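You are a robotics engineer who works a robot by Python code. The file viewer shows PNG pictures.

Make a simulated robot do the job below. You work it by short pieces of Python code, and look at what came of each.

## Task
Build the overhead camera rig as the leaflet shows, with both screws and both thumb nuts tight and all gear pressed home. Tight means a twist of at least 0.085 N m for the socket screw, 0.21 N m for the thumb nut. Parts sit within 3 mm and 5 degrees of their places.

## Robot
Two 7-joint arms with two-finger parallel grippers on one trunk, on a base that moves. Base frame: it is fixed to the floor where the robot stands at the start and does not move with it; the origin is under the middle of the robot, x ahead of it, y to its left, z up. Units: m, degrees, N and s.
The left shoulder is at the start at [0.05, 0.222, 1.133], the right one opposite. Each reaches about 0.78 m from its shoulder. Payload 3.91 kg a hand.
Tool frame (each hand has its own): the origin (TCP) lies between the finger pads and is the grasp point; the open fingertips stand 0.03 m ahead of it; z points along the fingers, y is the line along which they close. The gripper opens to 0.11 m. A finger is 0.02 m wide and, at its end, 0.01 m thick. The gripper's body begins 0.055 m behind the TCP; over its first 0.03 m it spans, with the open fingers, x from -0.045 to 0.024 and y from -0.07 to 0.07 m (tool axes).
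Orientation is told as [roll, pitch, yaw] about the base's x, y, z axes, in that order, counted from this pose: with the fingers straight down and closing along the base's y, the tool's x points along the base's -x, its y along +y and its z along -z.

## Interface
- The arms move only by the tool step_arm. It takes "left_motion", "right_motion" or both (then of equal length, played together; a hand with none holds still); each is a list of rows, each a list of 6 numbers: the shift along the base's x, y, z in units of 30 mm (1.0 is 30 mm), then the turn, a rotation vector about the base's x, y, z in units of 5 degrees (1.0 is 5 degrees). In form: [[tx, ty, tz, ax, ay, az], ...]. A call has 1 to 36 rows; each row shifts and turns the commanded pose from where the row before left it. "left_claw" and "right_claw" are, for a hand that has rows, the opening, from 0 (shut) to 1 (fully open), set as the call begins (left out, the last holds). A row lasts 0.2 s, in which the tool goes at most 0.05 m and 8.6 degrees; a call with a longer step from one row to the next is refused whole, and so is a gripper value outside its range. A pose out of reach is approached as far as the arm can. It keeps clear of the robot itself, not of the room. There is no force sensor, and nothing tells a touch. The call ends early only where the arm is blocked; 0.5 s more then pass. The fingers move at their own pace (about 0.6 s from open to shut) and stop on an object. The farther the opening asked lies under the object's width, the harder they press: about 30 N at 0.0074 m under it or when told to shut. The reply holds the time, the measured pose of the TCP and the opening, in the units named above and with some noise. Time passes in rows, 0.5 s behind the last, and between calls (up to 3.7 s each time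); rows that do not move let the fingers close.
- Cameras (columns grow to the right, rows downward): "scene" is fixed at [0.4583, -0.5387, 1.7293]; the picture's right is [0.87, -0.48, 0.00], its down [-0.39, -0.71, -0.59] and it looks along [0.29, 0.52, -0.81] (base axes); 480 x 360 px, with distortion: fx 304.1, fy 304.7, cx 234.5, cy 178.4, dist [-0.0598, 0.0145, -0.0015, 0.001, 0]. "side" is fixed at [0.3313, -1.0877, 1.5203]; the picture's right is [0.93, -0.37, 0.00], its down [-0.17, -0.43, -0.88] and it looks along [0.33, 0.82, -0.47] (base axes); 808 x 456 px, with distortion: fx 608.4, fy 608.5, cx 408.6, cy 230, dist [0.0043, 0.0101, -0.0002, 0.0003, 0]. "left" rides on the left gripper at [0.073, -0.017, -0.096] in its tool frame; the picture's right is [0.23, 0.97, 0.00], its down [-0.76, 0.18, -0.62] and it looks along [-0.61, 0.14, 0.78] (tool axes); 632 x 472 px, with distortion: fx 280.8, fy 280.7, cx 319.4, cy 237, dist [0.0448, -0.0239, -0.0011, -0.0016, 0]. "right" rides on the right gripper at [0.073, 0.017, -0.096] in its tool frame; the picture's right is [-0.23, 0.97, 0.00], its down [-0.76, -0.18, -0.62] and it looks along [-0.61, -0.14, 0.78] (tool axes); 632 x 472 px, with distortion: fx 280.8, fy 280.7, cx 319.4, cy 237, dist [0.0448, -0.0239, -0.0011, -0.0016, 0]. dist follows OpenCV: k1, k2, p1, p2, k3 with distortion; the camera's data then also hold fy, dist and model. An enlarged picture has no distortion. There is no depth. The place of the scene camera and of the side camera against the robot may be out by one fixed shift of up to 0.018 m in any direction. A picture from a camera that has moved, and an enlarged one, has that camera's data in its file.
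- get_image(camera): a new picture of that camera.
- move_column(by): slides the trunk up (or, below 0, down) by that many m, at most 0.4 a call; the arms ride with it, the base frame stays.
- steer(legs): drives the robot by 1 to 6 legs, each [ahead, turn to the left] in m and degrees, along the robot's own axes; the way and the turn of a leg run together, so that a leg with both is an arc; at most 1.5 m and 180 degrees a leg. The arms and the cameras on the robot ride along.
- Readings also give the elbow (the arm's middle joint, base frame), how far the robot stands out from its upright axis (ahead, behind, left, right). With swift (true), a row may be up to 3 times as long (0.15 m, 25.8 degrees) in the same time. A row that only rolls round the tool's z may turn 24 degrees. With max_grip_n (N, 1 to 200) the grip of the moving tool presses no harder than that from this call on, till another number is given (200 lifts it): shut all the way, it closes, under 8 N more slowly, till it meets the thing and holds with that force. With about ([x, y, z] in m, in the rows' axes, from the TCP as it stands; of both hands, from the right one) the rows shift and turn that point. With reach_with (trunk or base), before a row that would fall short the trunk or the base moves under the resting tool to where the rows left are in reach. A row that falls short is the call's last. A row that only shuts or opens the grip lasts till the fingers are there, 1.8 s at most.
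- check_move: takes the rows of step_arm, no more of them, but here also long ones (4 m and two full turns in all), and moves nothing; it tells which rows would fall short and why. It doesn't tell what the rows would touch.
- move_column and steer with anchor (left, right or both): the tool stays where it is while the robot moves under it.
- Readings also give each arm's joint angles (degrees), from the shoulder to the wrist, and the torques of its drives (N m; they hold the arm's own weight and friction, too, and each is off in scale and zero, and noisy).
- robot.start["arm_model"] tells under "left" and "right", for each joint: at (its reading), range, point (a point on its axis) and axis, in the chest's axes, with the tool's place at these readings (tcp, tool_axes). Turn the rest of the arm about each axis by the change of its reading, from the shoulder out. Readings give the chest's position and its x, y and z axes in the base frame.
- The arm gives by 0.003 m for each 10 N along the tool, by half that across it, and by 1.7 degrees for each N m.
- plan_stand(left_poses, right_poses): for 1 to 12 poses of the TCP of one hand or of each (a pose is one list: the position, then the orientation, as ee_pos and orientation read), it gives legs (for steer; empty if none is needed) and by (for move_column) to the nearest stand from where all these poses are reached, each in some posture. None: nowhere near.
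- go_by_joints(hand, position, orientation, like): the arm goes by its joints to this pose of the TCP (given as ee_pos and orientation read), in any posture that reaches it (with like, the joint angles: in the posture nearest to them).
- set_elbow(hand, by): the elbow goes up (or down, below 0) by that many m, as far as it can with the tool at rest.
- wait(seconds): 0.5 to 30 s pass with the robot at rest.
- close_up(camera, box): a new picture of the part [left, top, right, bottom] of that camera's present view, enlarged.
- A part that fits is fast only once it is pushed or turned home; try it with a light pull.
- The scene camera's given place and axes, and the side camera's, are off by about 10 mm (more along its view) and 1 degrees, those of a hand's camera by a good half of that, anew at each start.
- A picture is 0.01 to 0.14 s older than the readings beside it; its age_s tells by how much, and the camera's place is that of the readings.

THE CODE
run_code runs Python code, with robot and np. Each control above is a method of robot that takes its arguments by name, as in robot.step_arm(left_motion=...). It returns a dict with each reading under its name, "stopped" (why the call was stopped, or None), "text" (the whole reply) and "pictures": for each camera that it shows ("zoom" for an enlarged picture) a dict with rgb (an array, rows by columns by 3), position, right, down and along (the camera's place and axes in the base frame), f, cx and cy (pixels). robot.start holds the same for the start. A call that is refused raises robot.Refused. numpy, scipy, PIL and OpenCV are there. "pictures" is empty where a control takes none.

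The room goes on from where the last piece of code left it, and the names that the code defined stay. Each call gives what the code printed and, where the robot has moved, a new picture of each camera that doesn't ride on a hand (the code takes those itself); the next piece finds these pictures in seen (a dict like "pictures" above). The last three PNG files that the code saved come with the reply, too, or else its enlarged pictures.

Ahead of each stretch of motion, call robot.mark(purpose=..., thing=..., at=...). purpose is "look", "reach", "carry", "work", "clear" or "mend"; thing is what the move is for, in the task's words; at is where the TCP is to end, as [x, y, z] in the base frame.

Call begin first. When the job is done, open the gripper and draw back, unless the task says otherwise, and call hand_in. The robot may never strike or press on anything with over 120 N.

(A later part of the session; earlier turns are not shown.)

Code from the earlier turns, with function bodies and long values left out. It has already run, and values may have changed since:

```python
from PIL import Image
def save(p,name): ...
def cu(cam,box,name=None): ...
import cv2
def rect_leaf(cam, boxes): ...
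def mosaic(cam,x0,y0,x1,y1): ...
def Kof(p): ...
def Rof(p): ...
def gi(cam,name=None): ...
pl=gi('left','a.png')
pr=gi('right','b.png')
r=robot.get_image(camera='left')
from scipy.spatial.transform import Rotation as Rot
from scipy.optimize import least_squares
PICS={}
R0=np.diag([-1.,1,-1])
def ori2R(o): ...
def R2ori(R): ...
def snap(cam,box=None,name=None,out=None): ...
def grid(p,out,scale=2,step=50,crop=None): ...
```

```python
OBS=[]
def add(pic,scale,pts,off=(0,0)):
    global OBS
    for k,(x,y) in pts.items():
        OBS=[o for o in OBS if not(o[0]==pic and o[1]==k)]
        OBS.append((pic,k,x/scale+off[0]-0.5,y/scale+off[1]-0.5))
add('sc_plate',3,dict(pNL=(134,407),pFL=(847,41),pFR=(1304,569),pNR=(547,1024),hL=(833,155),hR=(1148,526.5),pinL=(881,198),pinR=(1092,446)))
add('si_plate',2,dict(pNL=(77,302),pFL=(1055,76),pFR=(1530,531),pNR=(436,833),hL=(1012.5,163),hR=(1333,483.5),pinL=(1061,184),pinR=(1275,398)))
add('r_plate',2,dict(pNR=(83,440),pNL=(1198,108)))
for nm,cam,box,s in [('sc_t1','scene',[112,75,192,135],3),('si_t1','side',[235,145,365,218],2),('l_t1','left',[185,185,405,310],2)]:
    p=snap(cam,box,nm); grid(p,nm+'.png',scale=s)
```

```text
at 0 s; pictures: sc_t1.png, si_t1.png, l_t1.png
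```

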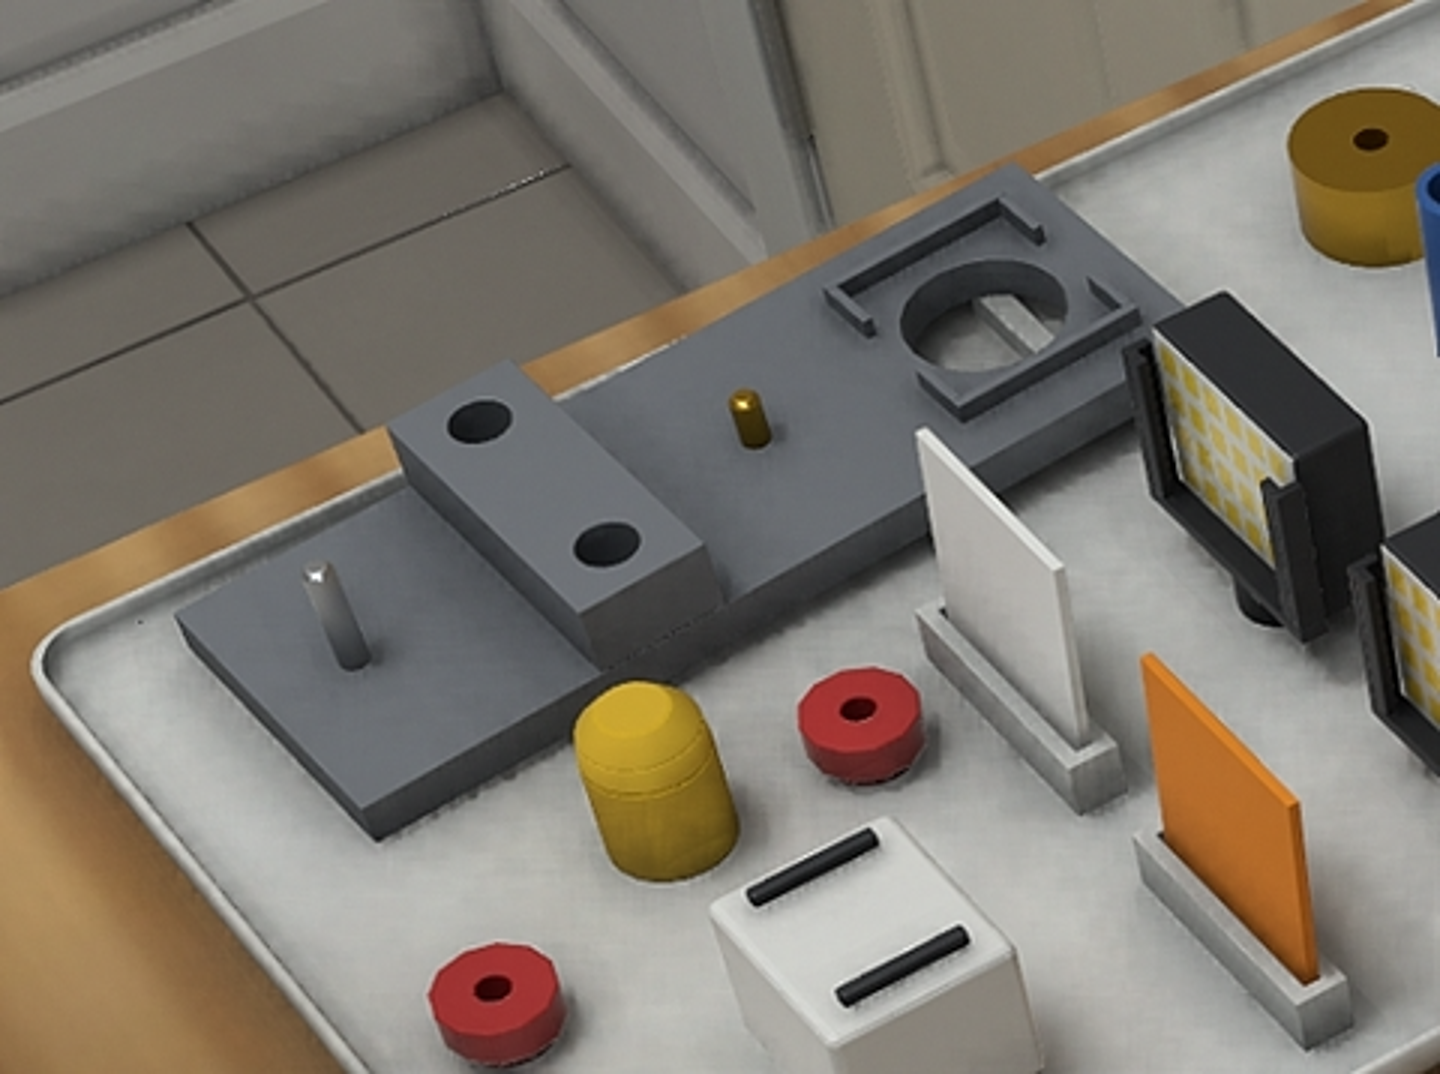

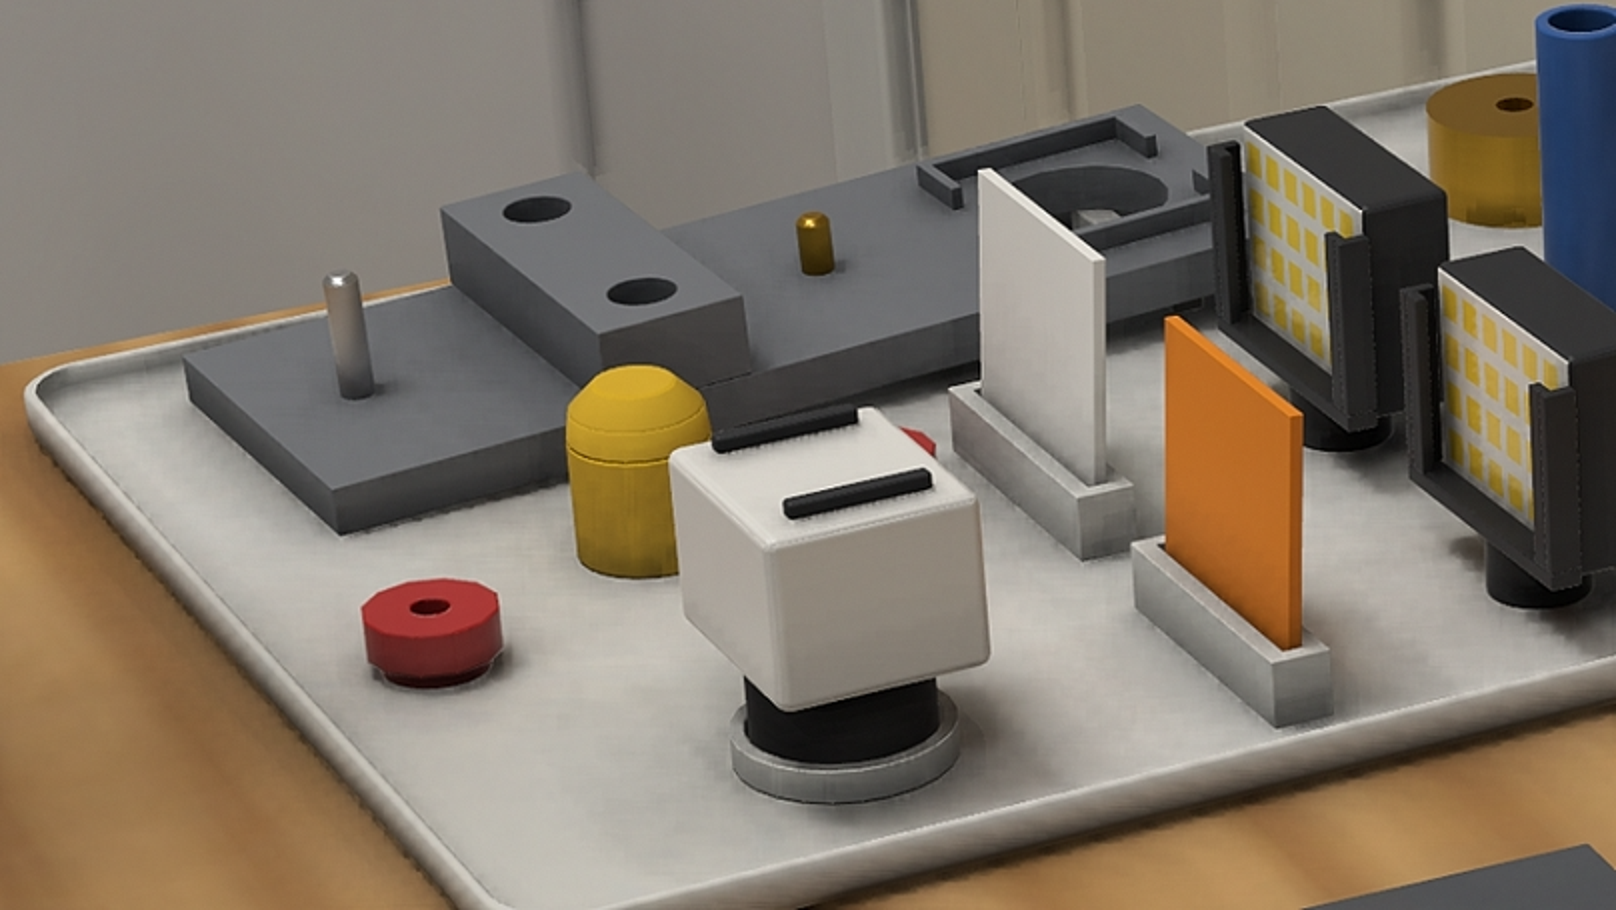

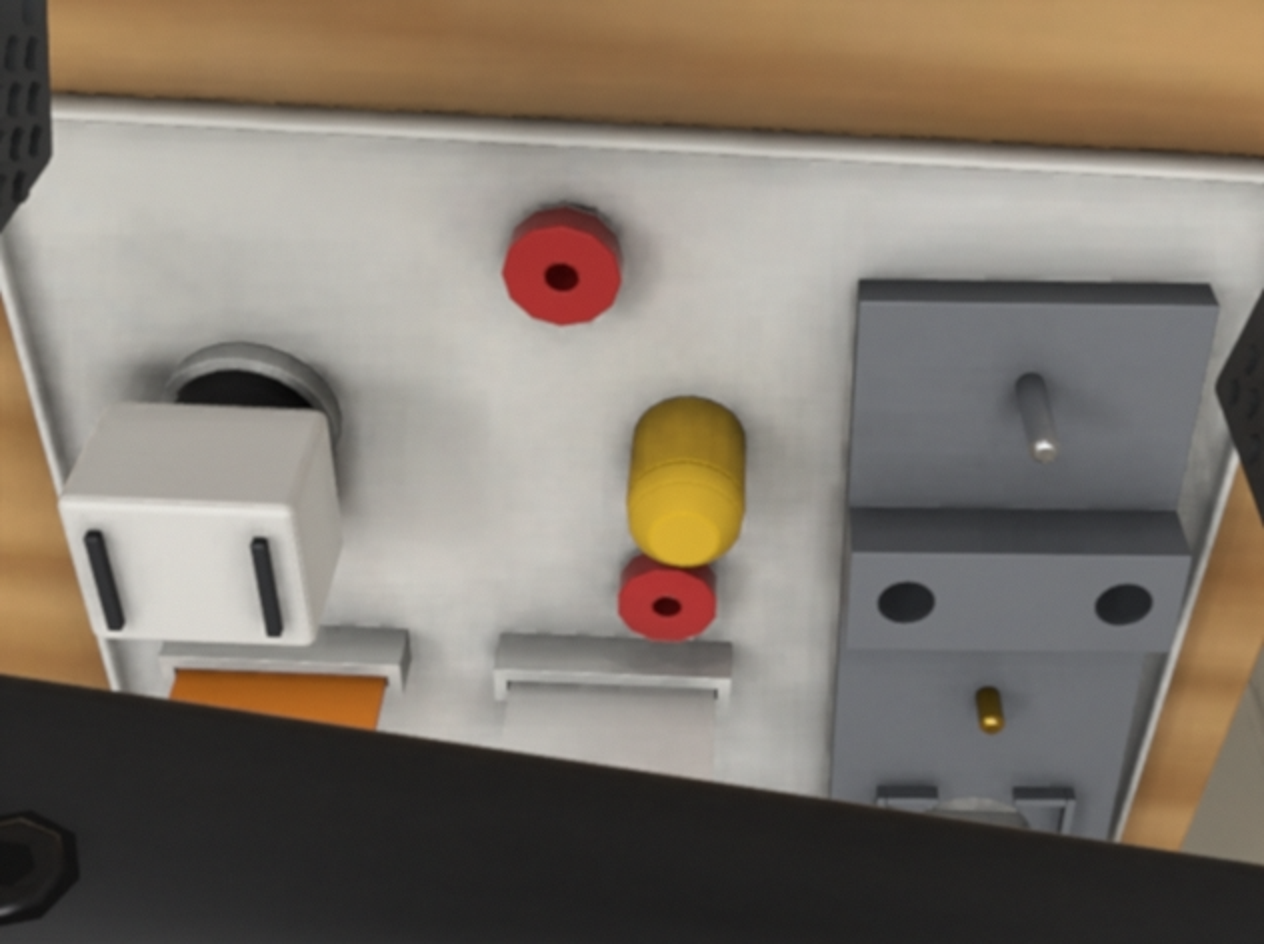

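```python
add('sc_t1',3,dict(nutA=(492,987),nutB=(857,709),hd_hL=(479,421.5),hd_hR=(607,544),hd_NL=(176,616),hd_NR=(363,810),hd_bNR=(583,611),hd_bFR=(705,544),hd_bNL=(387,427),hd_bFL=(511,359),hd_FL=(1014,164),wpin=(317,570),mpin=(743,397),foam=(639,708),wt=(1370,139),
  wf_L=(921,431),wf_R=(1061,568),of_L=(1147,656),of_R=(1293,801)))
add('si_t1',2,dict(nutA=(430,607),hd_hL=(537,209),hd_hR=(642,291),hd_NL=(183,355),hd_NR=(334,488),hd_bNR=(599,333),hd_bFR=(742,295),hd_bNL=(441,208),hd_bFL=(580,172),hd_FL=(1139,104),wpin=(341,274),mpin=(813,216),foam=(637,379),wt=(1513,104),
  wf_L=(985,170),wf_R=(1098,260),of_L=(1171,318),of_R=(1294,414)))
add('l_t1',2,dict(nutA=(561.5,277),nutB=(667,606),hd_hL=(1123,604),hd_hR=(906,602),hd_NL=(1218,306),hd_NR=(859,301),hd_bNR=(851,551),hd_bNL=(1189,555),wpin=(1044,451),mpin=(991,724),foam=(686,537)))
for nm,cam,box,s in [('sc_t2','scene',[160,65,240,125],3),('si_t2','side',[310,128,430,205],2),('l_plate','left',[0,110,170,290],1.5)]:
    p=snap(cam,box,nm); grid(p,nm+'.png',scale=s)
```

```text
at 0 s; pictures: sc_t2.png, si_t2.png, l_plate.png
```

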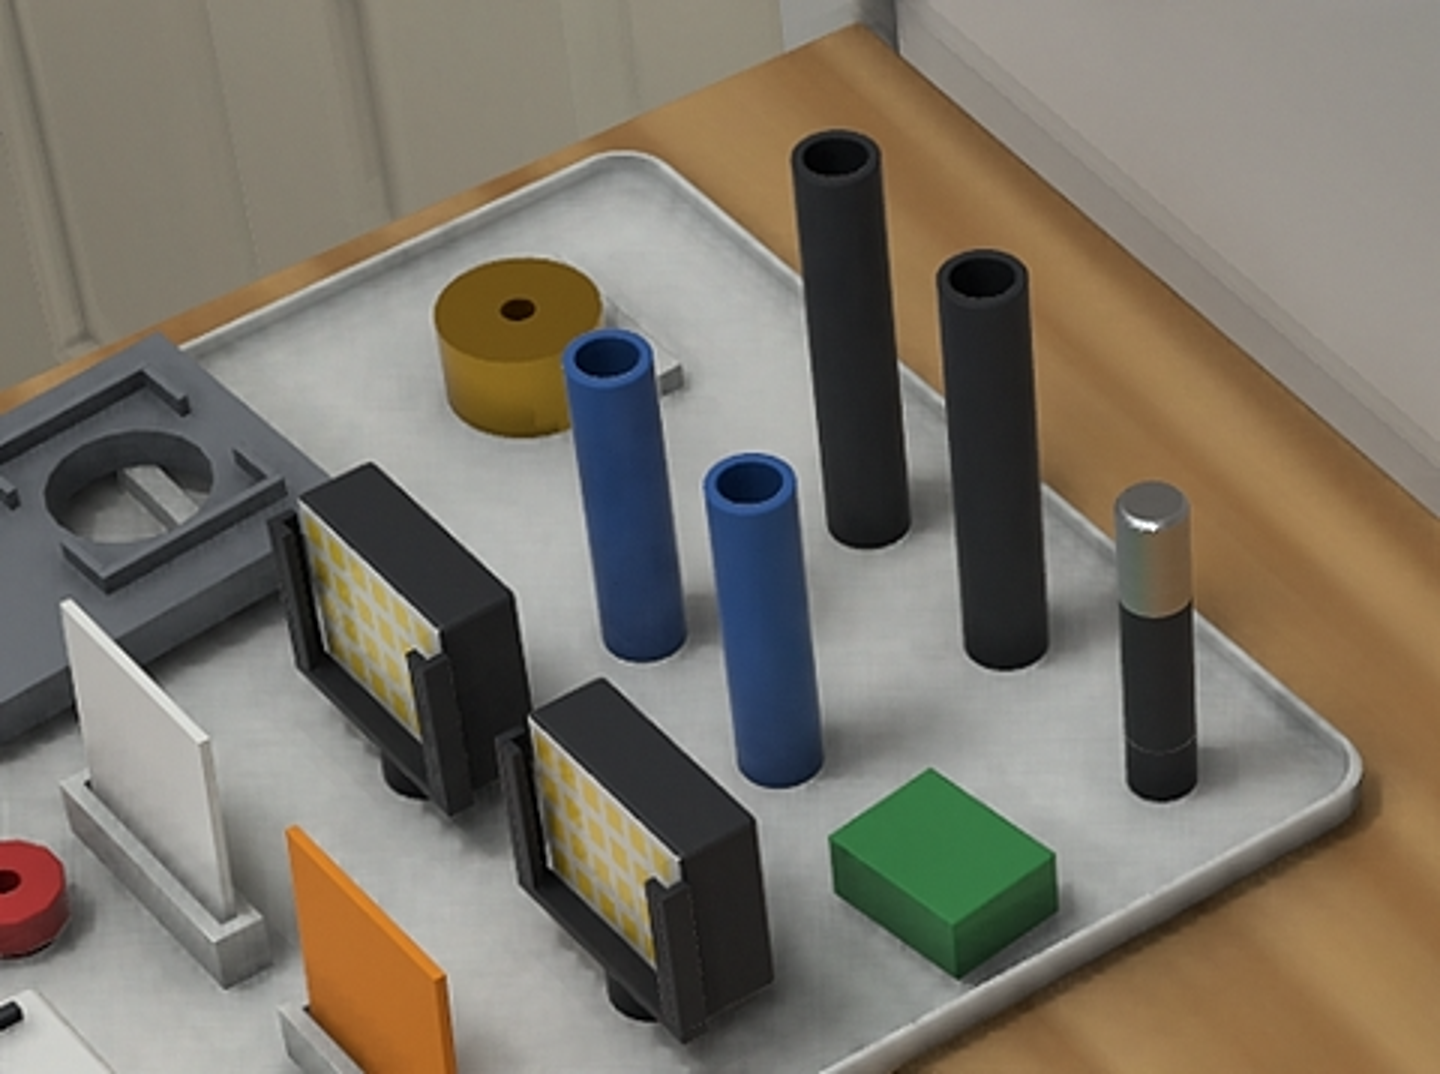

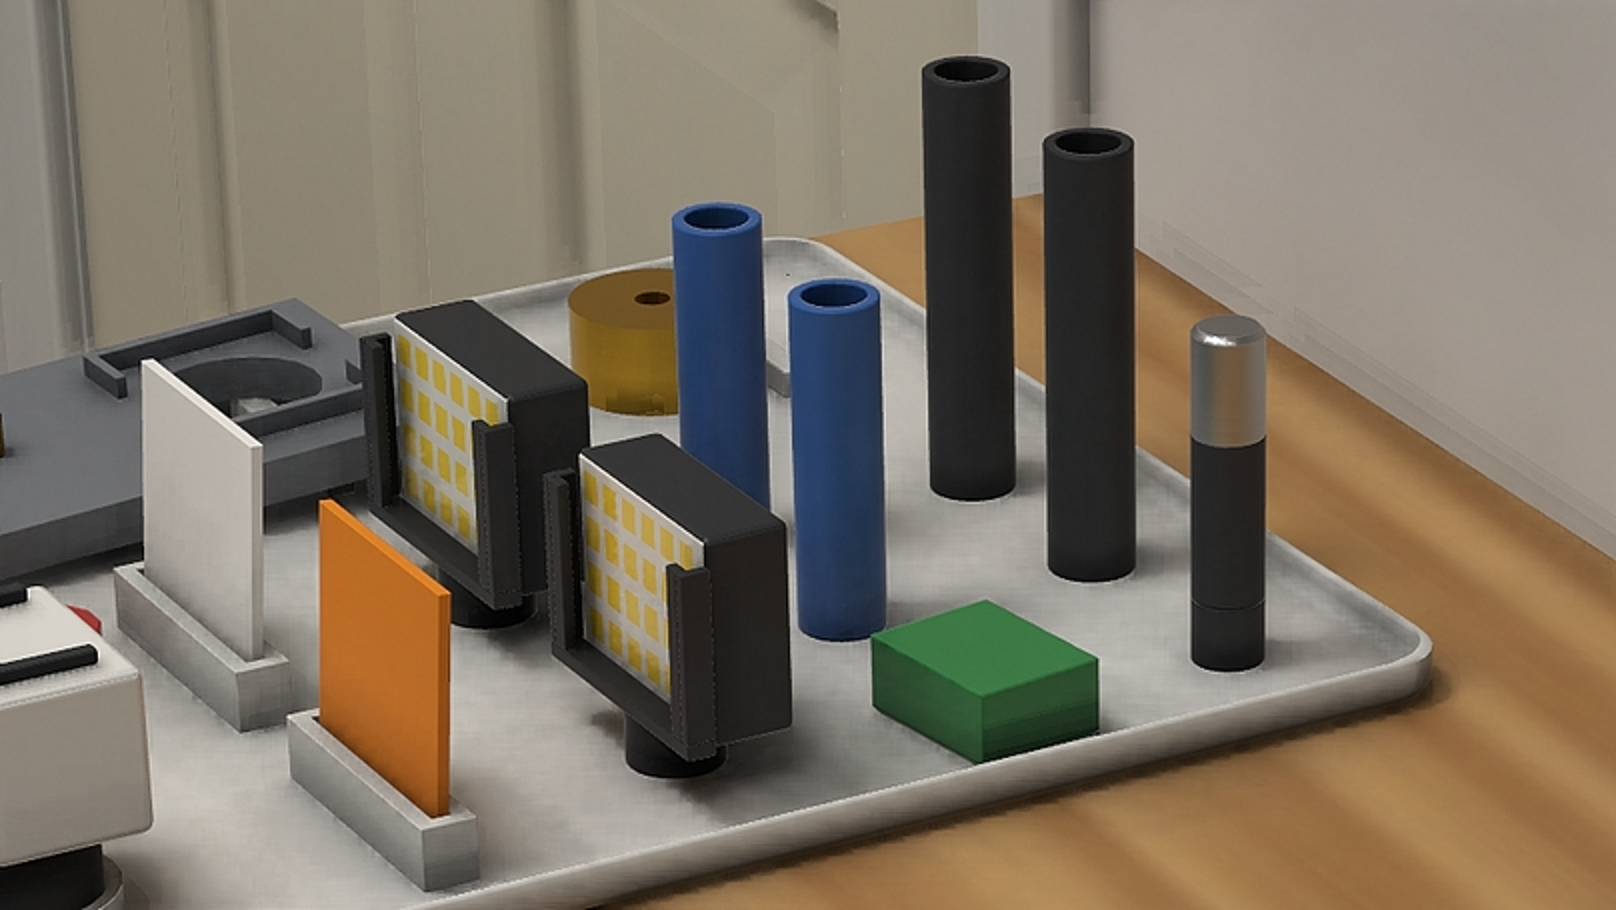

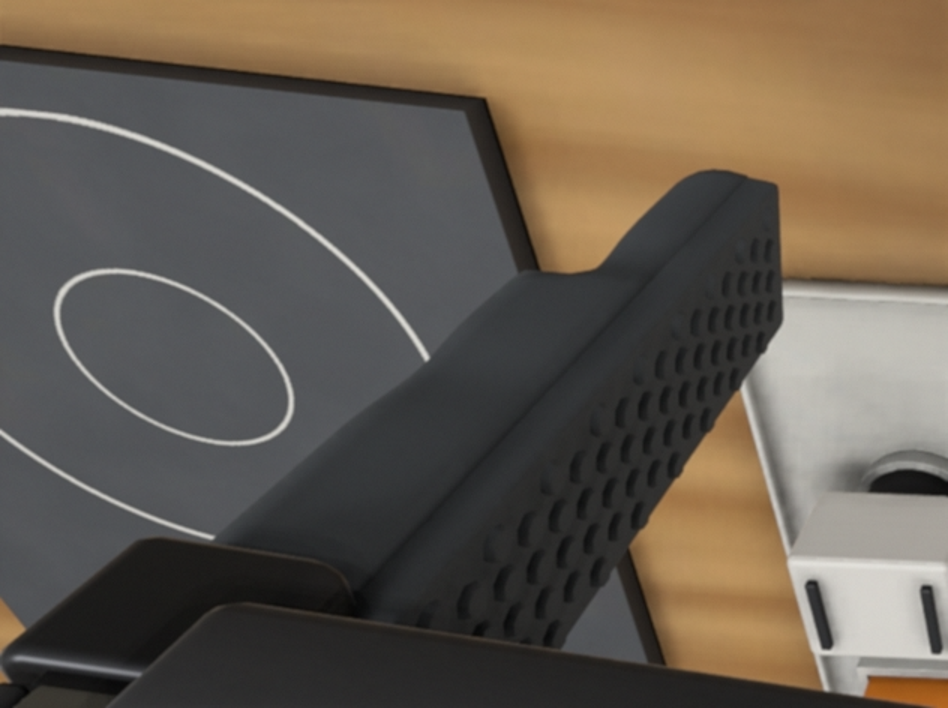

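```python
add('sc_t2',3,dict(wt=(517.5,309),bluA=(608,355),bluB=(750,482),blkA=(835,156),blkB=(982,276),mic=(1152,501),bat_NL=(829,836),bat_FL=(931,768),bat_FR=(1056,854),bat_NR=(952,925),
 lampA_L=(299,500),lampA_R=(441,633),lampB_L=(529,717),lampB_R=(681,860)))
add('si_t2',2,dict(wt=(652,298),bluA=(716.5,217),bluB=(834.5,294),blkA=(966,69),blkB=(1089,141),mic=(1228,329),bat_NL=(872,635),bat_FL=(987,600),bat_FR=(1098,658),bat_NR=(981,696),
 lampA_L=(394,318),lampA_R=(508,402),lampB_L=(580,453),lampB_R=(705,546)))
add('l_plate',1.5,dict(pNL=(465,111)))
for nm,cam,box,s in [('sc_m','scene',[168,215,288,320],3),('si_m','side',[275,285,455,398],2),('r_m','right',[100,190,290,320],1.5)]:
    p=snap(cam,box,nm); grid(p,nm+'.png',scale=s)
```

```text
at 0 s; pictures: sc_m.png, si_m.png, r_m.png
```

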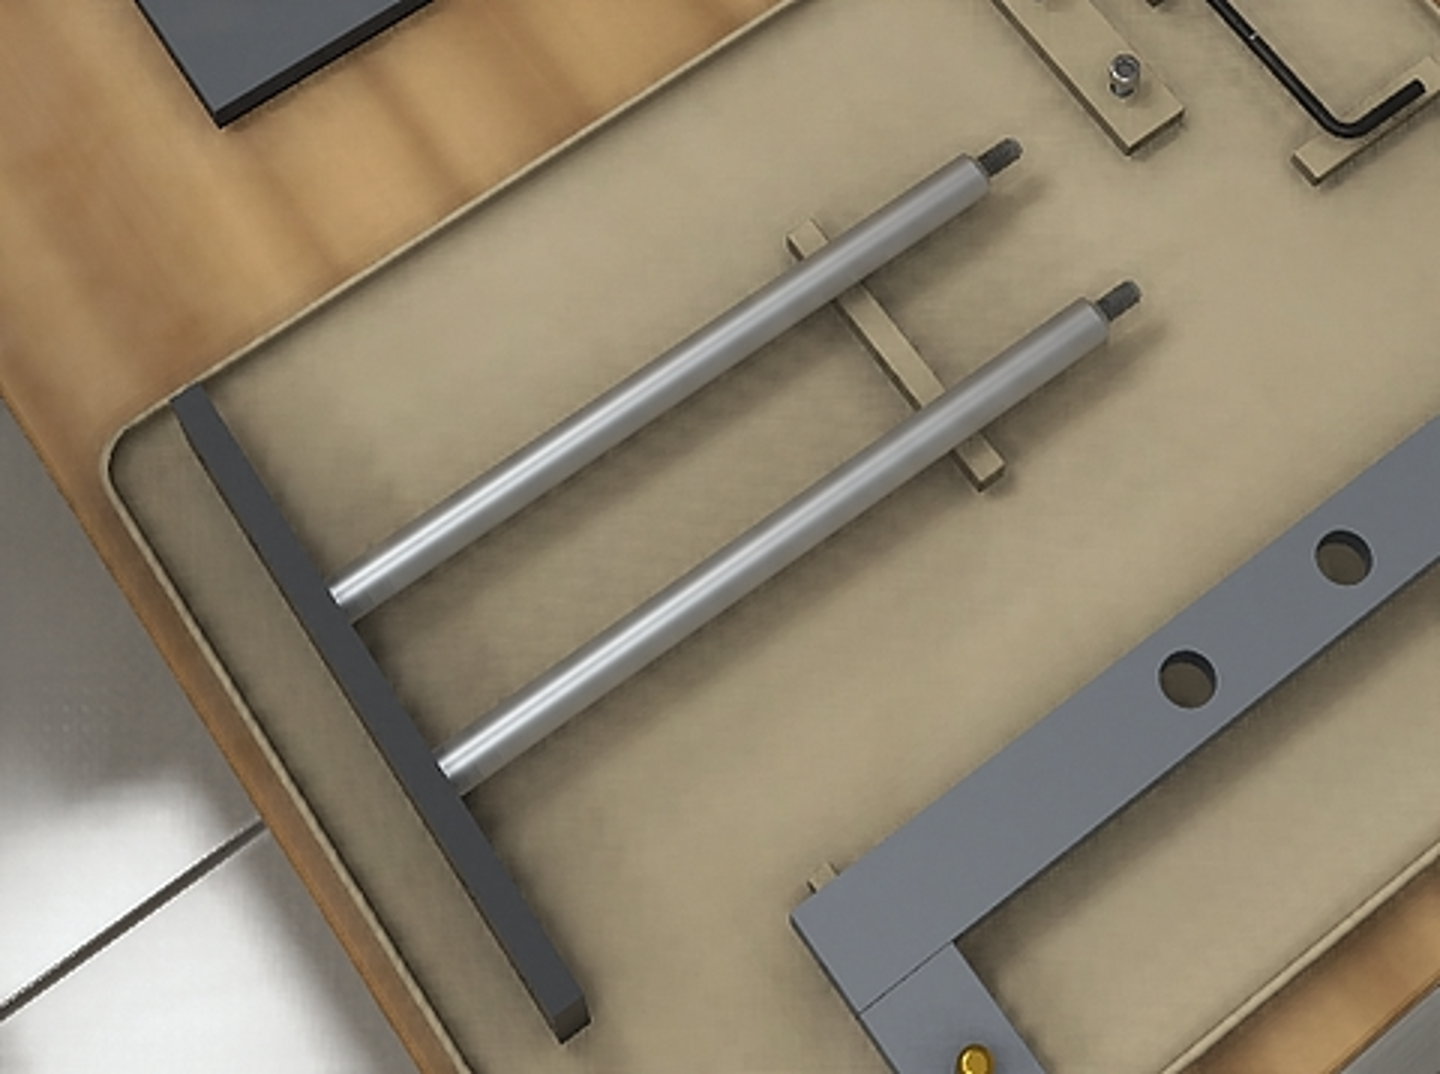

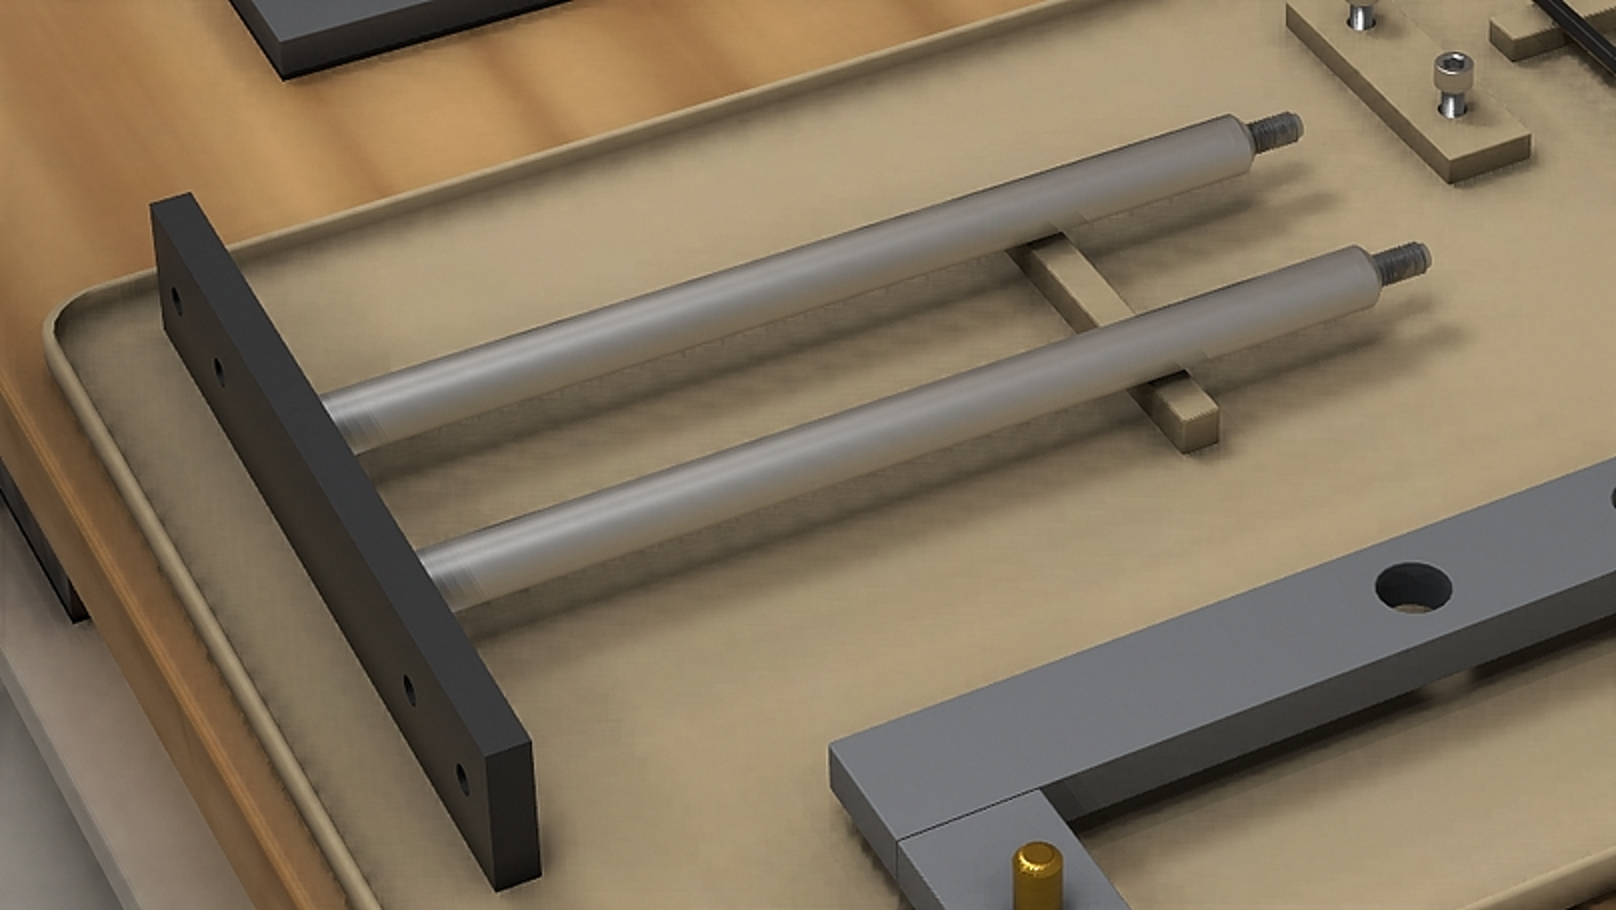

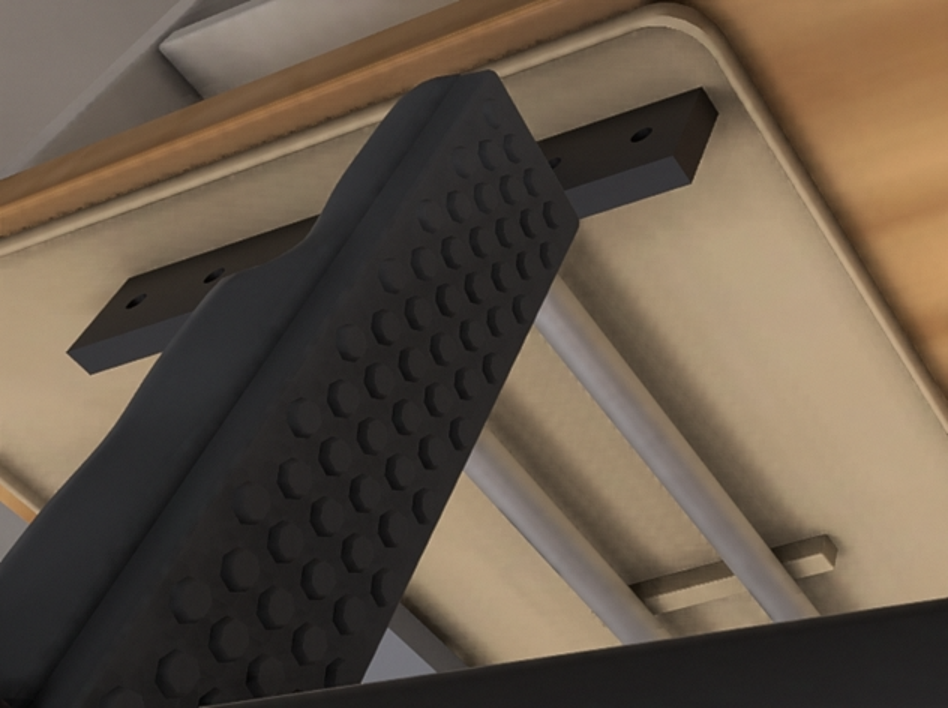

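```python
add('sc_m',3,dict(f_tNL=(171,399),f_tFL=(201,383),f_tNR=(553,1012),f_tFR=(582,991),f_bNR=(562,1044),f_bFR=(591,1023),tipL=(1017,147),tipR=(1138,289),bar_h1=(1187.5,679),bar_h2=(1343.5,558),bar_NL=(789,915),scrB=(1124,69),bar_p1=(975,1058)))
add('si_m',2,dict(f_tNL=(149,204),f_tFL=(190,192),f_tNR=(485,755),f_tFR=(531,740),f_bNR=(496,892),f_bFR=(541,876),f_bNL=(164,330),tipL=(1300,125),tipR=(1428,256),bar_h1=(1414,588),bar_NL=(829,745),scrB=(1454,62),bar_p1=(1038,853),
  f_h1=(176.5,301),f_h2=(219,372),f_h3=(409.5,691),f_h4=(461.5,780)))
add('r_m',1.5,dict(f_tNL=(674,155),f_tFL=(691,183),f_bNL=(702,87),f_tNR=(66,352),f_tFR=(91,375),f_bNR=(129,278),f_h1=(642,134),f_h4=(136,301)))
for nm,cam,box,s in [('sc_k','scene',[245,190,325,250],3),('si_k','side',[412,268,512,322],2),('sc_b','scene',[230,235,345,335],2.5)]:
    p=snap(cam,box,nm); grid(p,nm+'.png',scale=s)
```

```text
at 0 s; pictures: sc_k.png, si_k.png, sc_b.png
```

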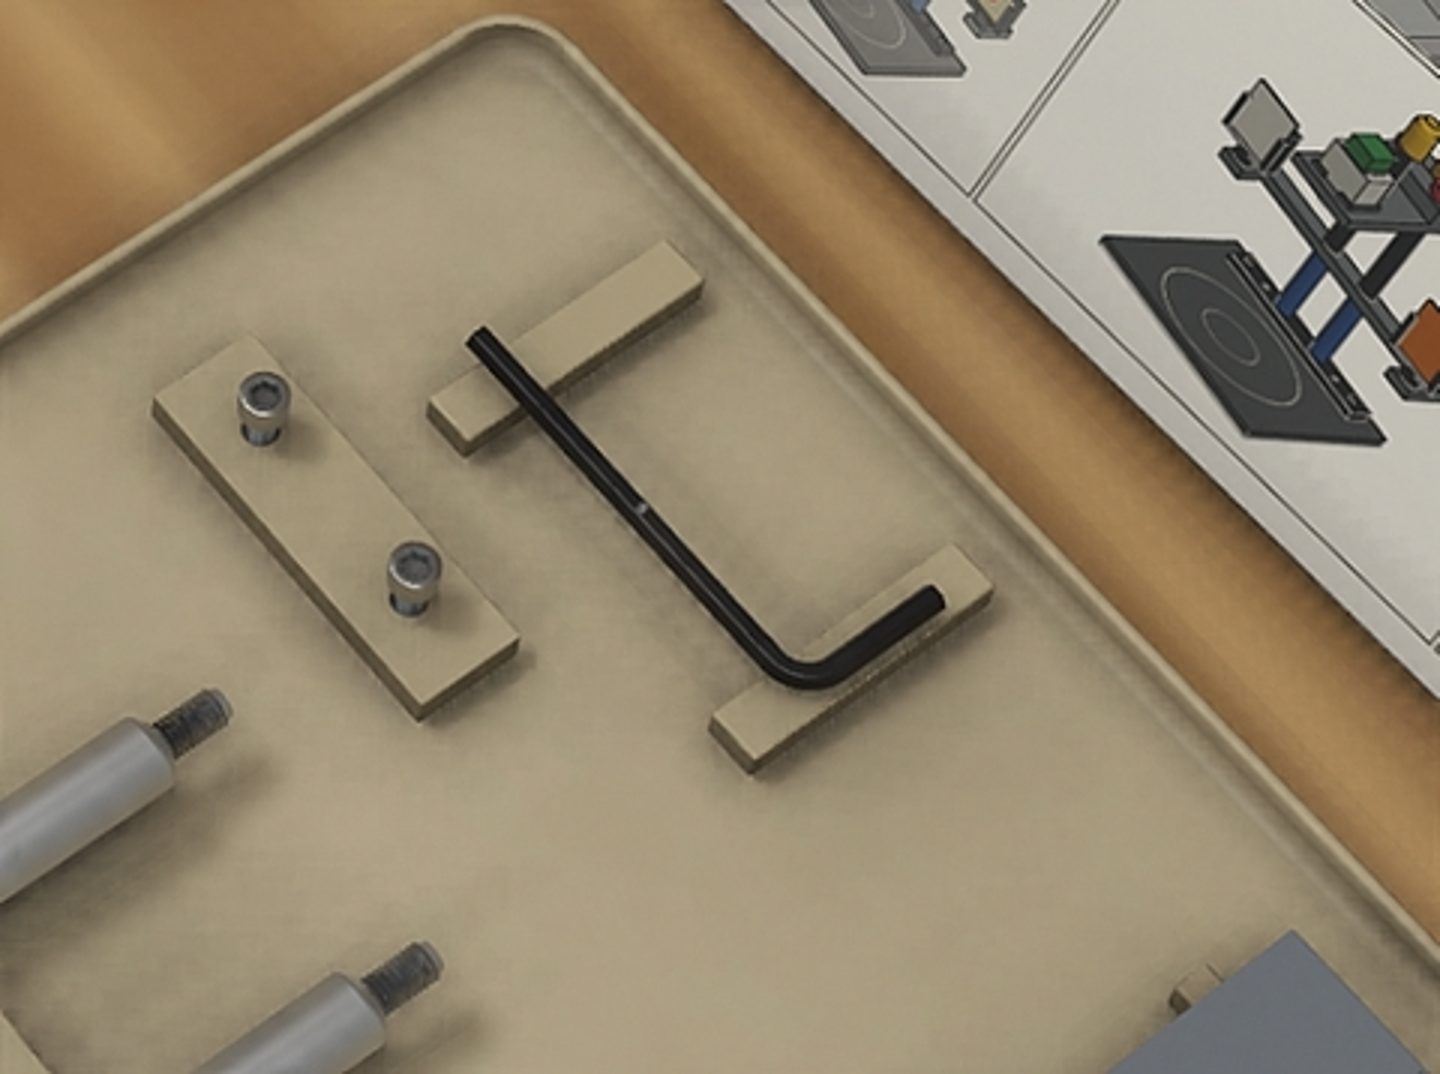

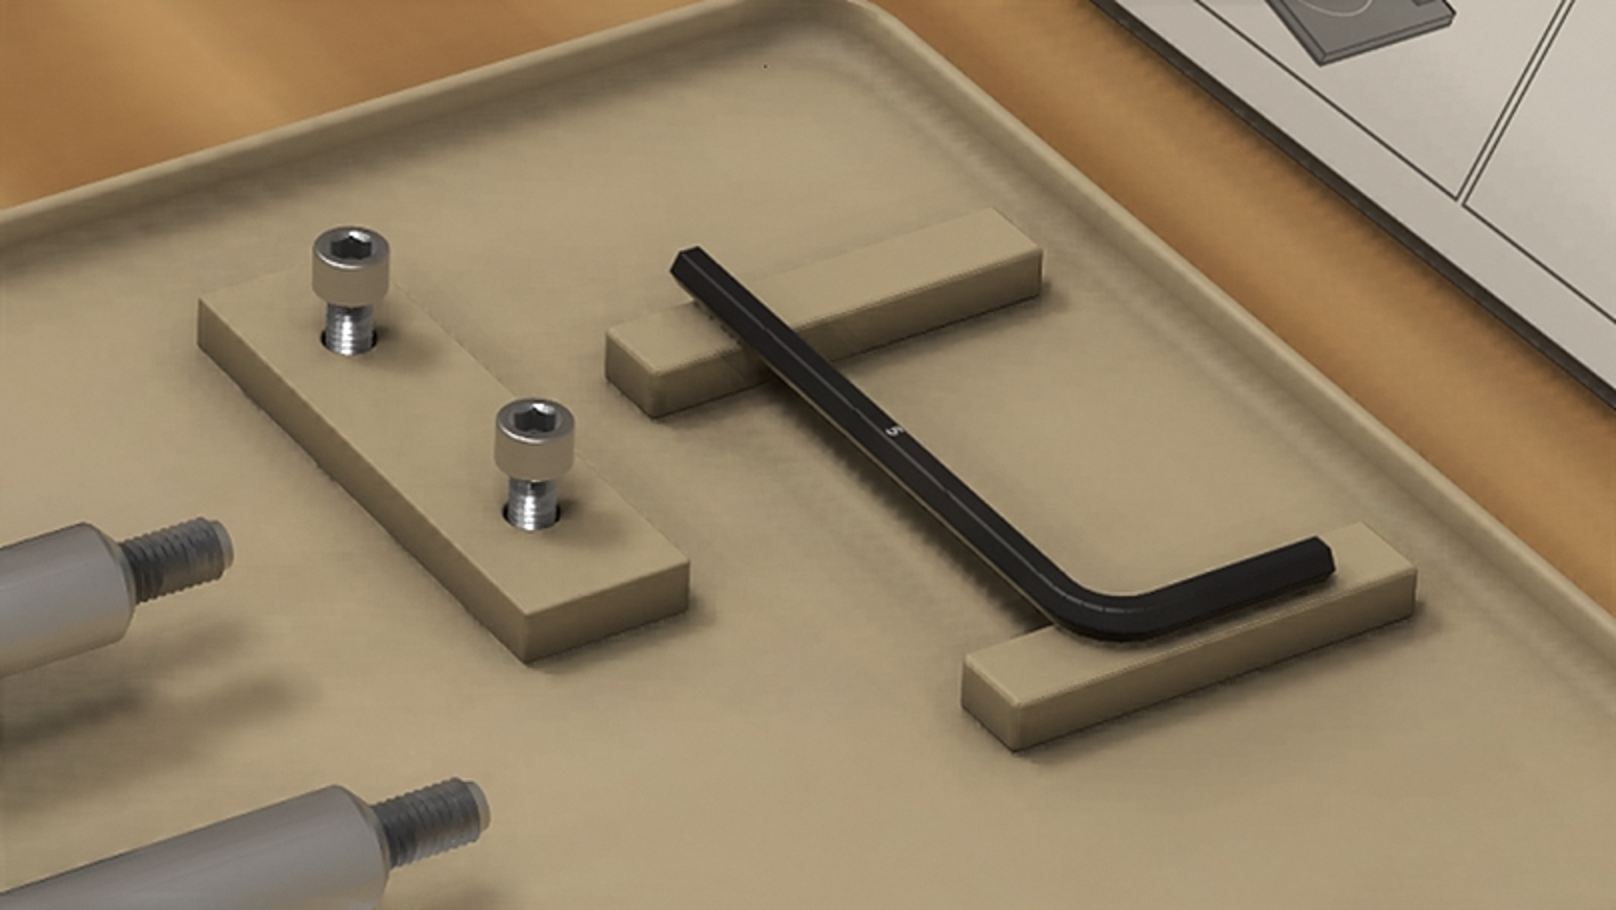

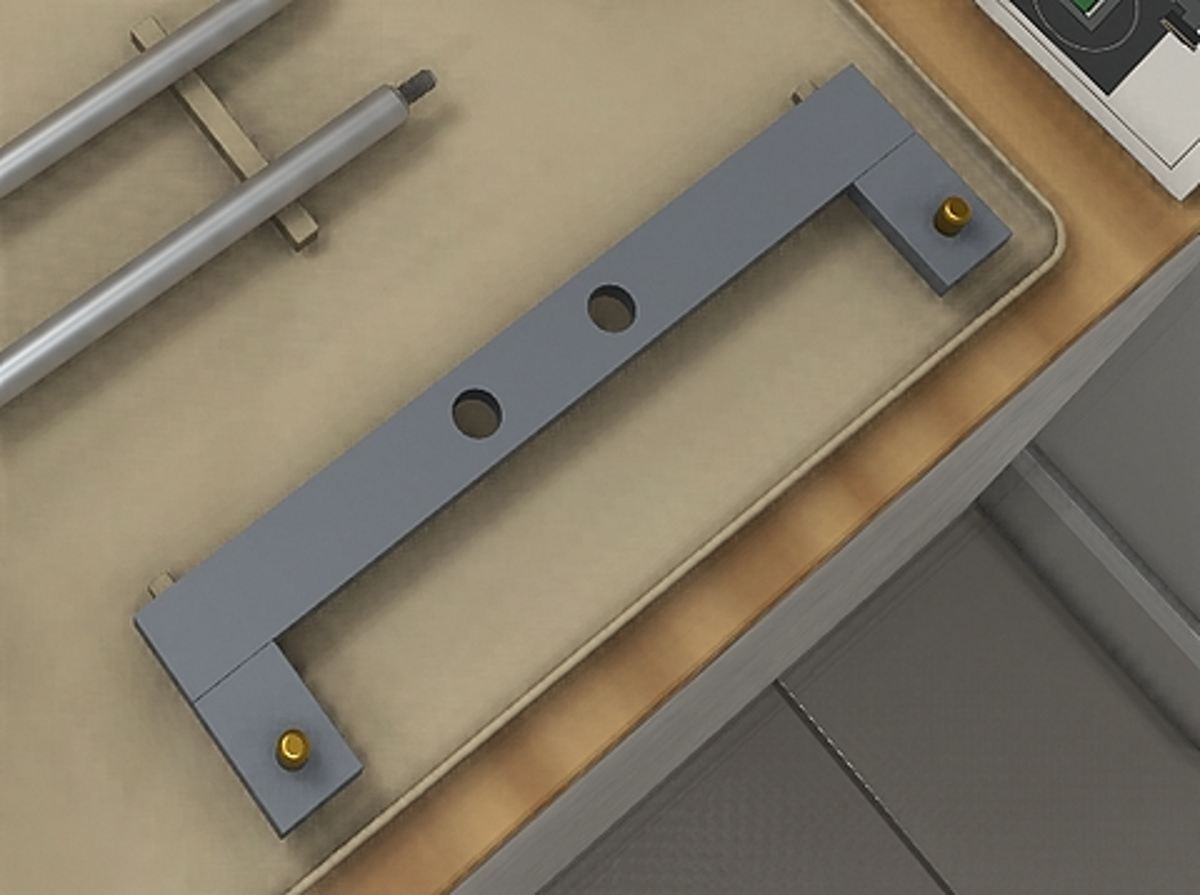

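```python
add('sc_k',3,dict(scrA=(264,395),scrB=(415,564),key5=(642,509),keyL=(477,337),keyS=(937,596),tipL=(226,702),tipR=(436,957),bar_FL=(1294,931),sb_NR=(421,707),sb_FR=(520,638),sb_NL=(152,398),kb_NR=(751,761),kb_FR=(992,584),kb_NL=(710,716)))
add('si_k',2,dict(scrA=(351,246),scrB=(535,418),key5=(895,431),keyL=(685,259),keyS=(1326,555),tipL=(226,543),tipR=(482,803),sb_NR=(526,614),sb_FR=(689,561),sb_NL=(199,299),kb_NR=(1016,707),kb_FR=(1416,569),kb_NL=(963,656)))
add('sc_b',2.5,dict(bar_h1=(477,413),bar_h2=(611.5,308.5),bar_NL=(135,620),bar_FL=(853,63),bar_p1=(293,746),bar_p2=(957,208),bar_NR=(283,835),bar_FR=(1012,235)))
CAMS=['scene','side','left','right']
CORR={c:np.zeros(6) for c in CAMS}
def campose(p,corr=None):
    c=(CORR if corr is None else corr)[p['cam']]
    R=Rof(p).T
    U,_,Vt=np.linalg.svd(R); R=U@Vt
    d=p.get('dpose')
    pos=np.array(p['position'],float)+R@c[:3]
    R=R@Rot.from_rotvec(c[3:]).as_matrix()
    return pos,R
def proj(p,X,corr=None):
    pos,R=campose(p,corr)
    q=(np.atleast_2d(X)-pos)@R
    x=q[:,0]/q[:,2];y=q[:,1]/q[:,2]
    if 'dist' in p and p.get('dist') is not None:
        k1,k2,p1,p2,k3=p['dist'];r2=x*x+y*y;f=1+k1*r2+k2*r2*r2+k3*r2**3
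        x,y=x*f+2*p1*x*y+p2*(r2+2*x*x),y*f+p1*(r2+2*y*y)+2*p2*x*y
    uv=np.c_[p['f']*x+p['cx'],p.get('fy',p['f'])*y+p['cy']]
    return uv[0] if np.ndim(X)==1 else uv
def ray(p,u,v,corr=None):
    pos,R=campose(p,corr)
    if 'dist' in p and p.get('dist') is not None:
        K=Kof(p);K[1,1]=p.get('fy',p['f'])
        x,y=cv2.undistortPoints(np.array([[[u,v]]],float),K,np.array(p['dist']))[0,0]
    else: x=(u-p['cx'])/p['f'];y=(v-p['cy'])/p['f']
    d=R@np.array([x,y,1.]);return pos,d/np.linalg.norm(d)
def tri(rays):
    A=np.zeros((3,3));b=np.zeros(3)
    for o,d in rays:
        M=np.eye(3)-np.outer(d,d);A+=M;b+=M@o
    return np.linalg.solve(A,b)
def onz(p,u,v,z):
    o,d=ray(p,u,v);return o+d*(z-o[2])/d[2]
PT={}
LEVEL=[['pNL','pFL','pFR','pNR','hL','hR'],['bluA','bluB'],['blkA','blkB'],['nutA','nutB'],['scrA','scrB'],['bar_h1','bar_NL'],['f_tNL','f_tNR'],['sb_NR','sb_FR','sb_NL','kb_NR','kb_FR','kb_NL']]
EXTRA=[]
def ba(verbose=True):
    names=sorted({o[1] for o in OBS})
    names=[n for n in names if len({(PICS[o[0]]['cam'],tuple(np.round(PICS[o[0]]['position'],2))) for o in OBS if o[1]==n})>=2]
    obs=[o for o in OBS if o[1] in names]
    X0=np.array([tri([ray(PICS[o[0]],o[2],o[3]) for o in obs if o[1]==n]) for n in names])
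    idx={n:i for i,n in enumerate(names)}
    pics=sorted({o[0] for o in obs})
    G={k:([idx[o[1]] for o in obs if o[0]==k],np.array([o[2:4] for o in obs if o[0]==k])) for k in pics}
    def un(x):
        return {c:x[6*i:6*i+6] for i,c in enumerate(CAMS)},x[24:].reshape(-1,3)
    def res(x):
        corr,X=un(x);r=[]
        for k in pics:
            ii,uv=G[k];p=PICS[k]
            s=0.7 if p['cam'] in('scene','side') else 1.0
            r.append(((proj(p,X[ii],corr)-uv)/s).ravel())
        for c in CAMS:
            if c in('scene','side'): r.append(corr[c]/np.array([.012,.012,.015,.012,.012,.012]))
            else: r.append(corr[c]/np.array([.004,.004,.004,.007,.007,.007]))
        for g in LEVEL:
            z=np.array([X[idx[n],2] for n in g if n in idx])
            if len(z)>1: r.append((z-z.mean())/0.0002)
        for e in EXTRA: r.append(np.atleast_1d(e(corr,{n:X[idx[n]] for n in names})))
        return np.concatenate(r)
    x0=np.r_[np.concatenate([CORR[c] for c in CAMS]),X0.ravel()]
    s=least_squares(res,x0,loss='soft_l1',x_scale=0.001)
    corr,X=un(s.x)
    CORR.update({c:corr[c].copy() for c in CAMS});PT.update({n:X[idx[n]].copy() for n in names})
    if verbose:
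        for c in CAMS: print(c,CORR[c][:3]*1000,np.degrees(CORR[c][3:]))
        for k in pics:
            ii,uv=G[k];e=proj(PICS[k],X[ii])-uv;n=np.linalg.norm(e,axis=1);print(k,'rms %.2f'%np.sqrt((n**2).mean()),'worst',names[ii[n.argmax()]],'%.1f'%n.max())
    return s
s=ba()
for n in PT: print(n,PT[n])
D=lambda a,b:np.linalg.norm(PT[a]-PT[b])*1000
print(D('pNL','pFL'),D('pFL','pFR'),D('pFR','pNR'),D('pNR','pNL'),D('hL','hR'),D('pinL','pinR'),D('tipL','tipR'),D('f_tNL','f_tNR'),D('hd_hL','hd_hR'))
```

```text
scene [-5.6116 -6.915   2.4097] [-0.7317 -0.1103 -0.0568]
side [-2.0824 -6.8518 -3.5496] [-0.4711  0.0017 -0.3292]
left [ 1.318  -0.3353 -2.2614] [-0.0841  0.1227  0.0809]
right [-1.4474  0.5111  5.9835] [ 0.0182 -0.1926  0.1227]
l_plate rms 0.27 worst pNL 0.3
l_t1 rms 0.68 worst foam 1.5
r_m rms 0.40 worst f_bNL 0.7
r_plate rms 0.46 worst pNR 0.6
sc_b rms 0.97 worst bar_p1 1.3
sc_k rms 0.45 worst kb_FR 0.8
sc_m rms 0.54 worst bar_p1 0.9
sc_plate rms 0.28 worst pNR 0.5
sc_t1 rms 0.51 worst hd_bNR 1.0
sc_t2 rms 0.18 worst mic 0.4
si_k rms 0.24 worst kb_FR 0.4
si_m rms 0.28 worst tipR 0.8
si_plate rms 0.12 worst pFR 0.3
si_t1 rms 0.37 worst nutA 0.9
si_t2 rms 0.14 worst wt 0.3
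bar_NL [ 0.5521 -0.3563  0.8435]
bar_h1 [ 0.6828 -0.3552  0.8435]
bar_p1 [ 0.5758 -0.4142  0.857 ]
bat_FL [0.8541 0.3976 0.843 ]
bat_FR [0.8665 0.3553 0.8435]
bat_NL [0.8219 0.3878 0.8431]
bat_NR [0.8341 0.346  0.843 ]
blkA [0.8902 0.5096 0.9337]
blkB [0.9005 0.4509 0.9336]
bluA [0.8216 0.4986 0.9083]
bluB [0.8317 0.4392 0.9083]
f_bFR [ 0.4925 -0.3503  0.8237]
f_bNL [ 0.4588 -0.1431  0.823 ]
f_bNR [ 0.4831 -0.3506  0.8229]
f_h1 [ 0.4602 -0.1576  0.841 ]
f_h4 [ 0.481  -0.3358  0.8407]
f_tFL [ 0.4683 -0.142   0.859 ]
f_tFR [ 0.4927 -0.3492  0.8586]
f_tNL [ 0.4586 -0.1427  0.8588]
f_tNR [ 0.4831 -0.3503  0.8587]
foam [0.5919 0.471  0.864 ]
hL [0.7119 0.1984 0.8309]
hR [0.7323 0.02   0.8308]
hd_FL [0.7505 0.6411 0.8457]
hd_NL [0.5081 0.5909 0.8353]
hd_NR [0.5275 0.5017 0.8355]
hd_bFL [0.6073 0.6129 0.8585]
hd_bFR [0.6265 0.5237 0.8588]
hd_bNL [0.5726 0.6047 0.8574]
hd_bNR [0.5922 0.5161 0.8576]
hd_hL [0.5932 0.5937 0.8585]
hd_hR [0.6059 0.5353 0.8585]
kb_FR [ 0.8683 -0.2321  0.8312]
kb_NL [ 0.808  -0.2285  0.8313]
kb_NR [ 0.8093 -0.2399  0.8313]
key5 [ 0.8182 -0.1895  0.8368]
keyL [ 0.8115 -0.1432  0.8356]
keyS [ 0.8567 -0.23    0.8348]
lampA_L [0.742  0.5072 0.8901]
lampA_R [0.7529 0.447  0.8894]
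lampB_L [0.759  0.4093 0.8901]
lampB_R [0.7701 0.3497 0.8888]
mic [0.9123 0.3891 0.9065]
mpin [0.6544 0.576  0.8543]
nutA [0.5355 0.4273 0.8377]
nutB [0.6427 0.4747 0.8378]
of_L [0.6956 0.3988 0.8916]
of_R [0.706  0.3388 0.8917]
pFL [0.737  0.2411 0.8309]
pFR [ 0.7664 -0.0161  0.8309]
pNL [0.4794 0.2109 0.8308]
pNR [ 0.5089 -0.0461  0.8308]
pinL [0.7152 0.168  0.8392]
pinR [0.729  0.0498 0.8382]
sb_FR [ 0.7858 -0.1985  0.8313]
sb_NL [ 0.7525 -0.123   0.8313]
sb_NR [ 0.7624 -0.2014  0.8314]
scrA [ 0.7664 -0.1388  0.8456]
scrB [ 0.772  -0.1822  0.8456]
tipL [ 0.7285 -0.1875  0.8414]
tipR [ 0.7353 -0.2473  0.8419]
wf_L [0.6788 0.4969 0.8918]
wf_R [0.6893 0.4361 0.8917]
wpin [0.5408 0.5515 0.8658]
wt [0.8356 0.603  0.8477]
259.4100991387108 258.8465611913802 259.21627962194674 258.6940772985493 179.5801227383636 118.97996628550423 60.22734312291784 208.98047724939923 59.7268010553951
at 0 s; pictures: none, as the robot has not moved
```

```python
def dist_c(a,b,d,s=0.0002): return lambda c,P:(np.linalg.norm(P[a]-P[b])-d)/s
EXTRA[:]=[dist_c('pNL','pFL',.26),dist_c('pFL','pFR',.26),dist_c('pFR','pNR',.26),dist_c('pNR','pNL',.26),dist_c('hL','hR',.18)]
s=ba(False)
for nm,cam,box,s in [('sc_all','scene',[0,0,480,360],2.5),('si_all','side',[0,0,808,456],1.7),('sc_base','scene',[0,230,200,360],2)]:
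    p=snap(cam,box,nm); grid(p,nm+'.png',scale=s)
```

```text
at 0 s; pictures: sc_all.png, si_all.png, sc_base.png
```

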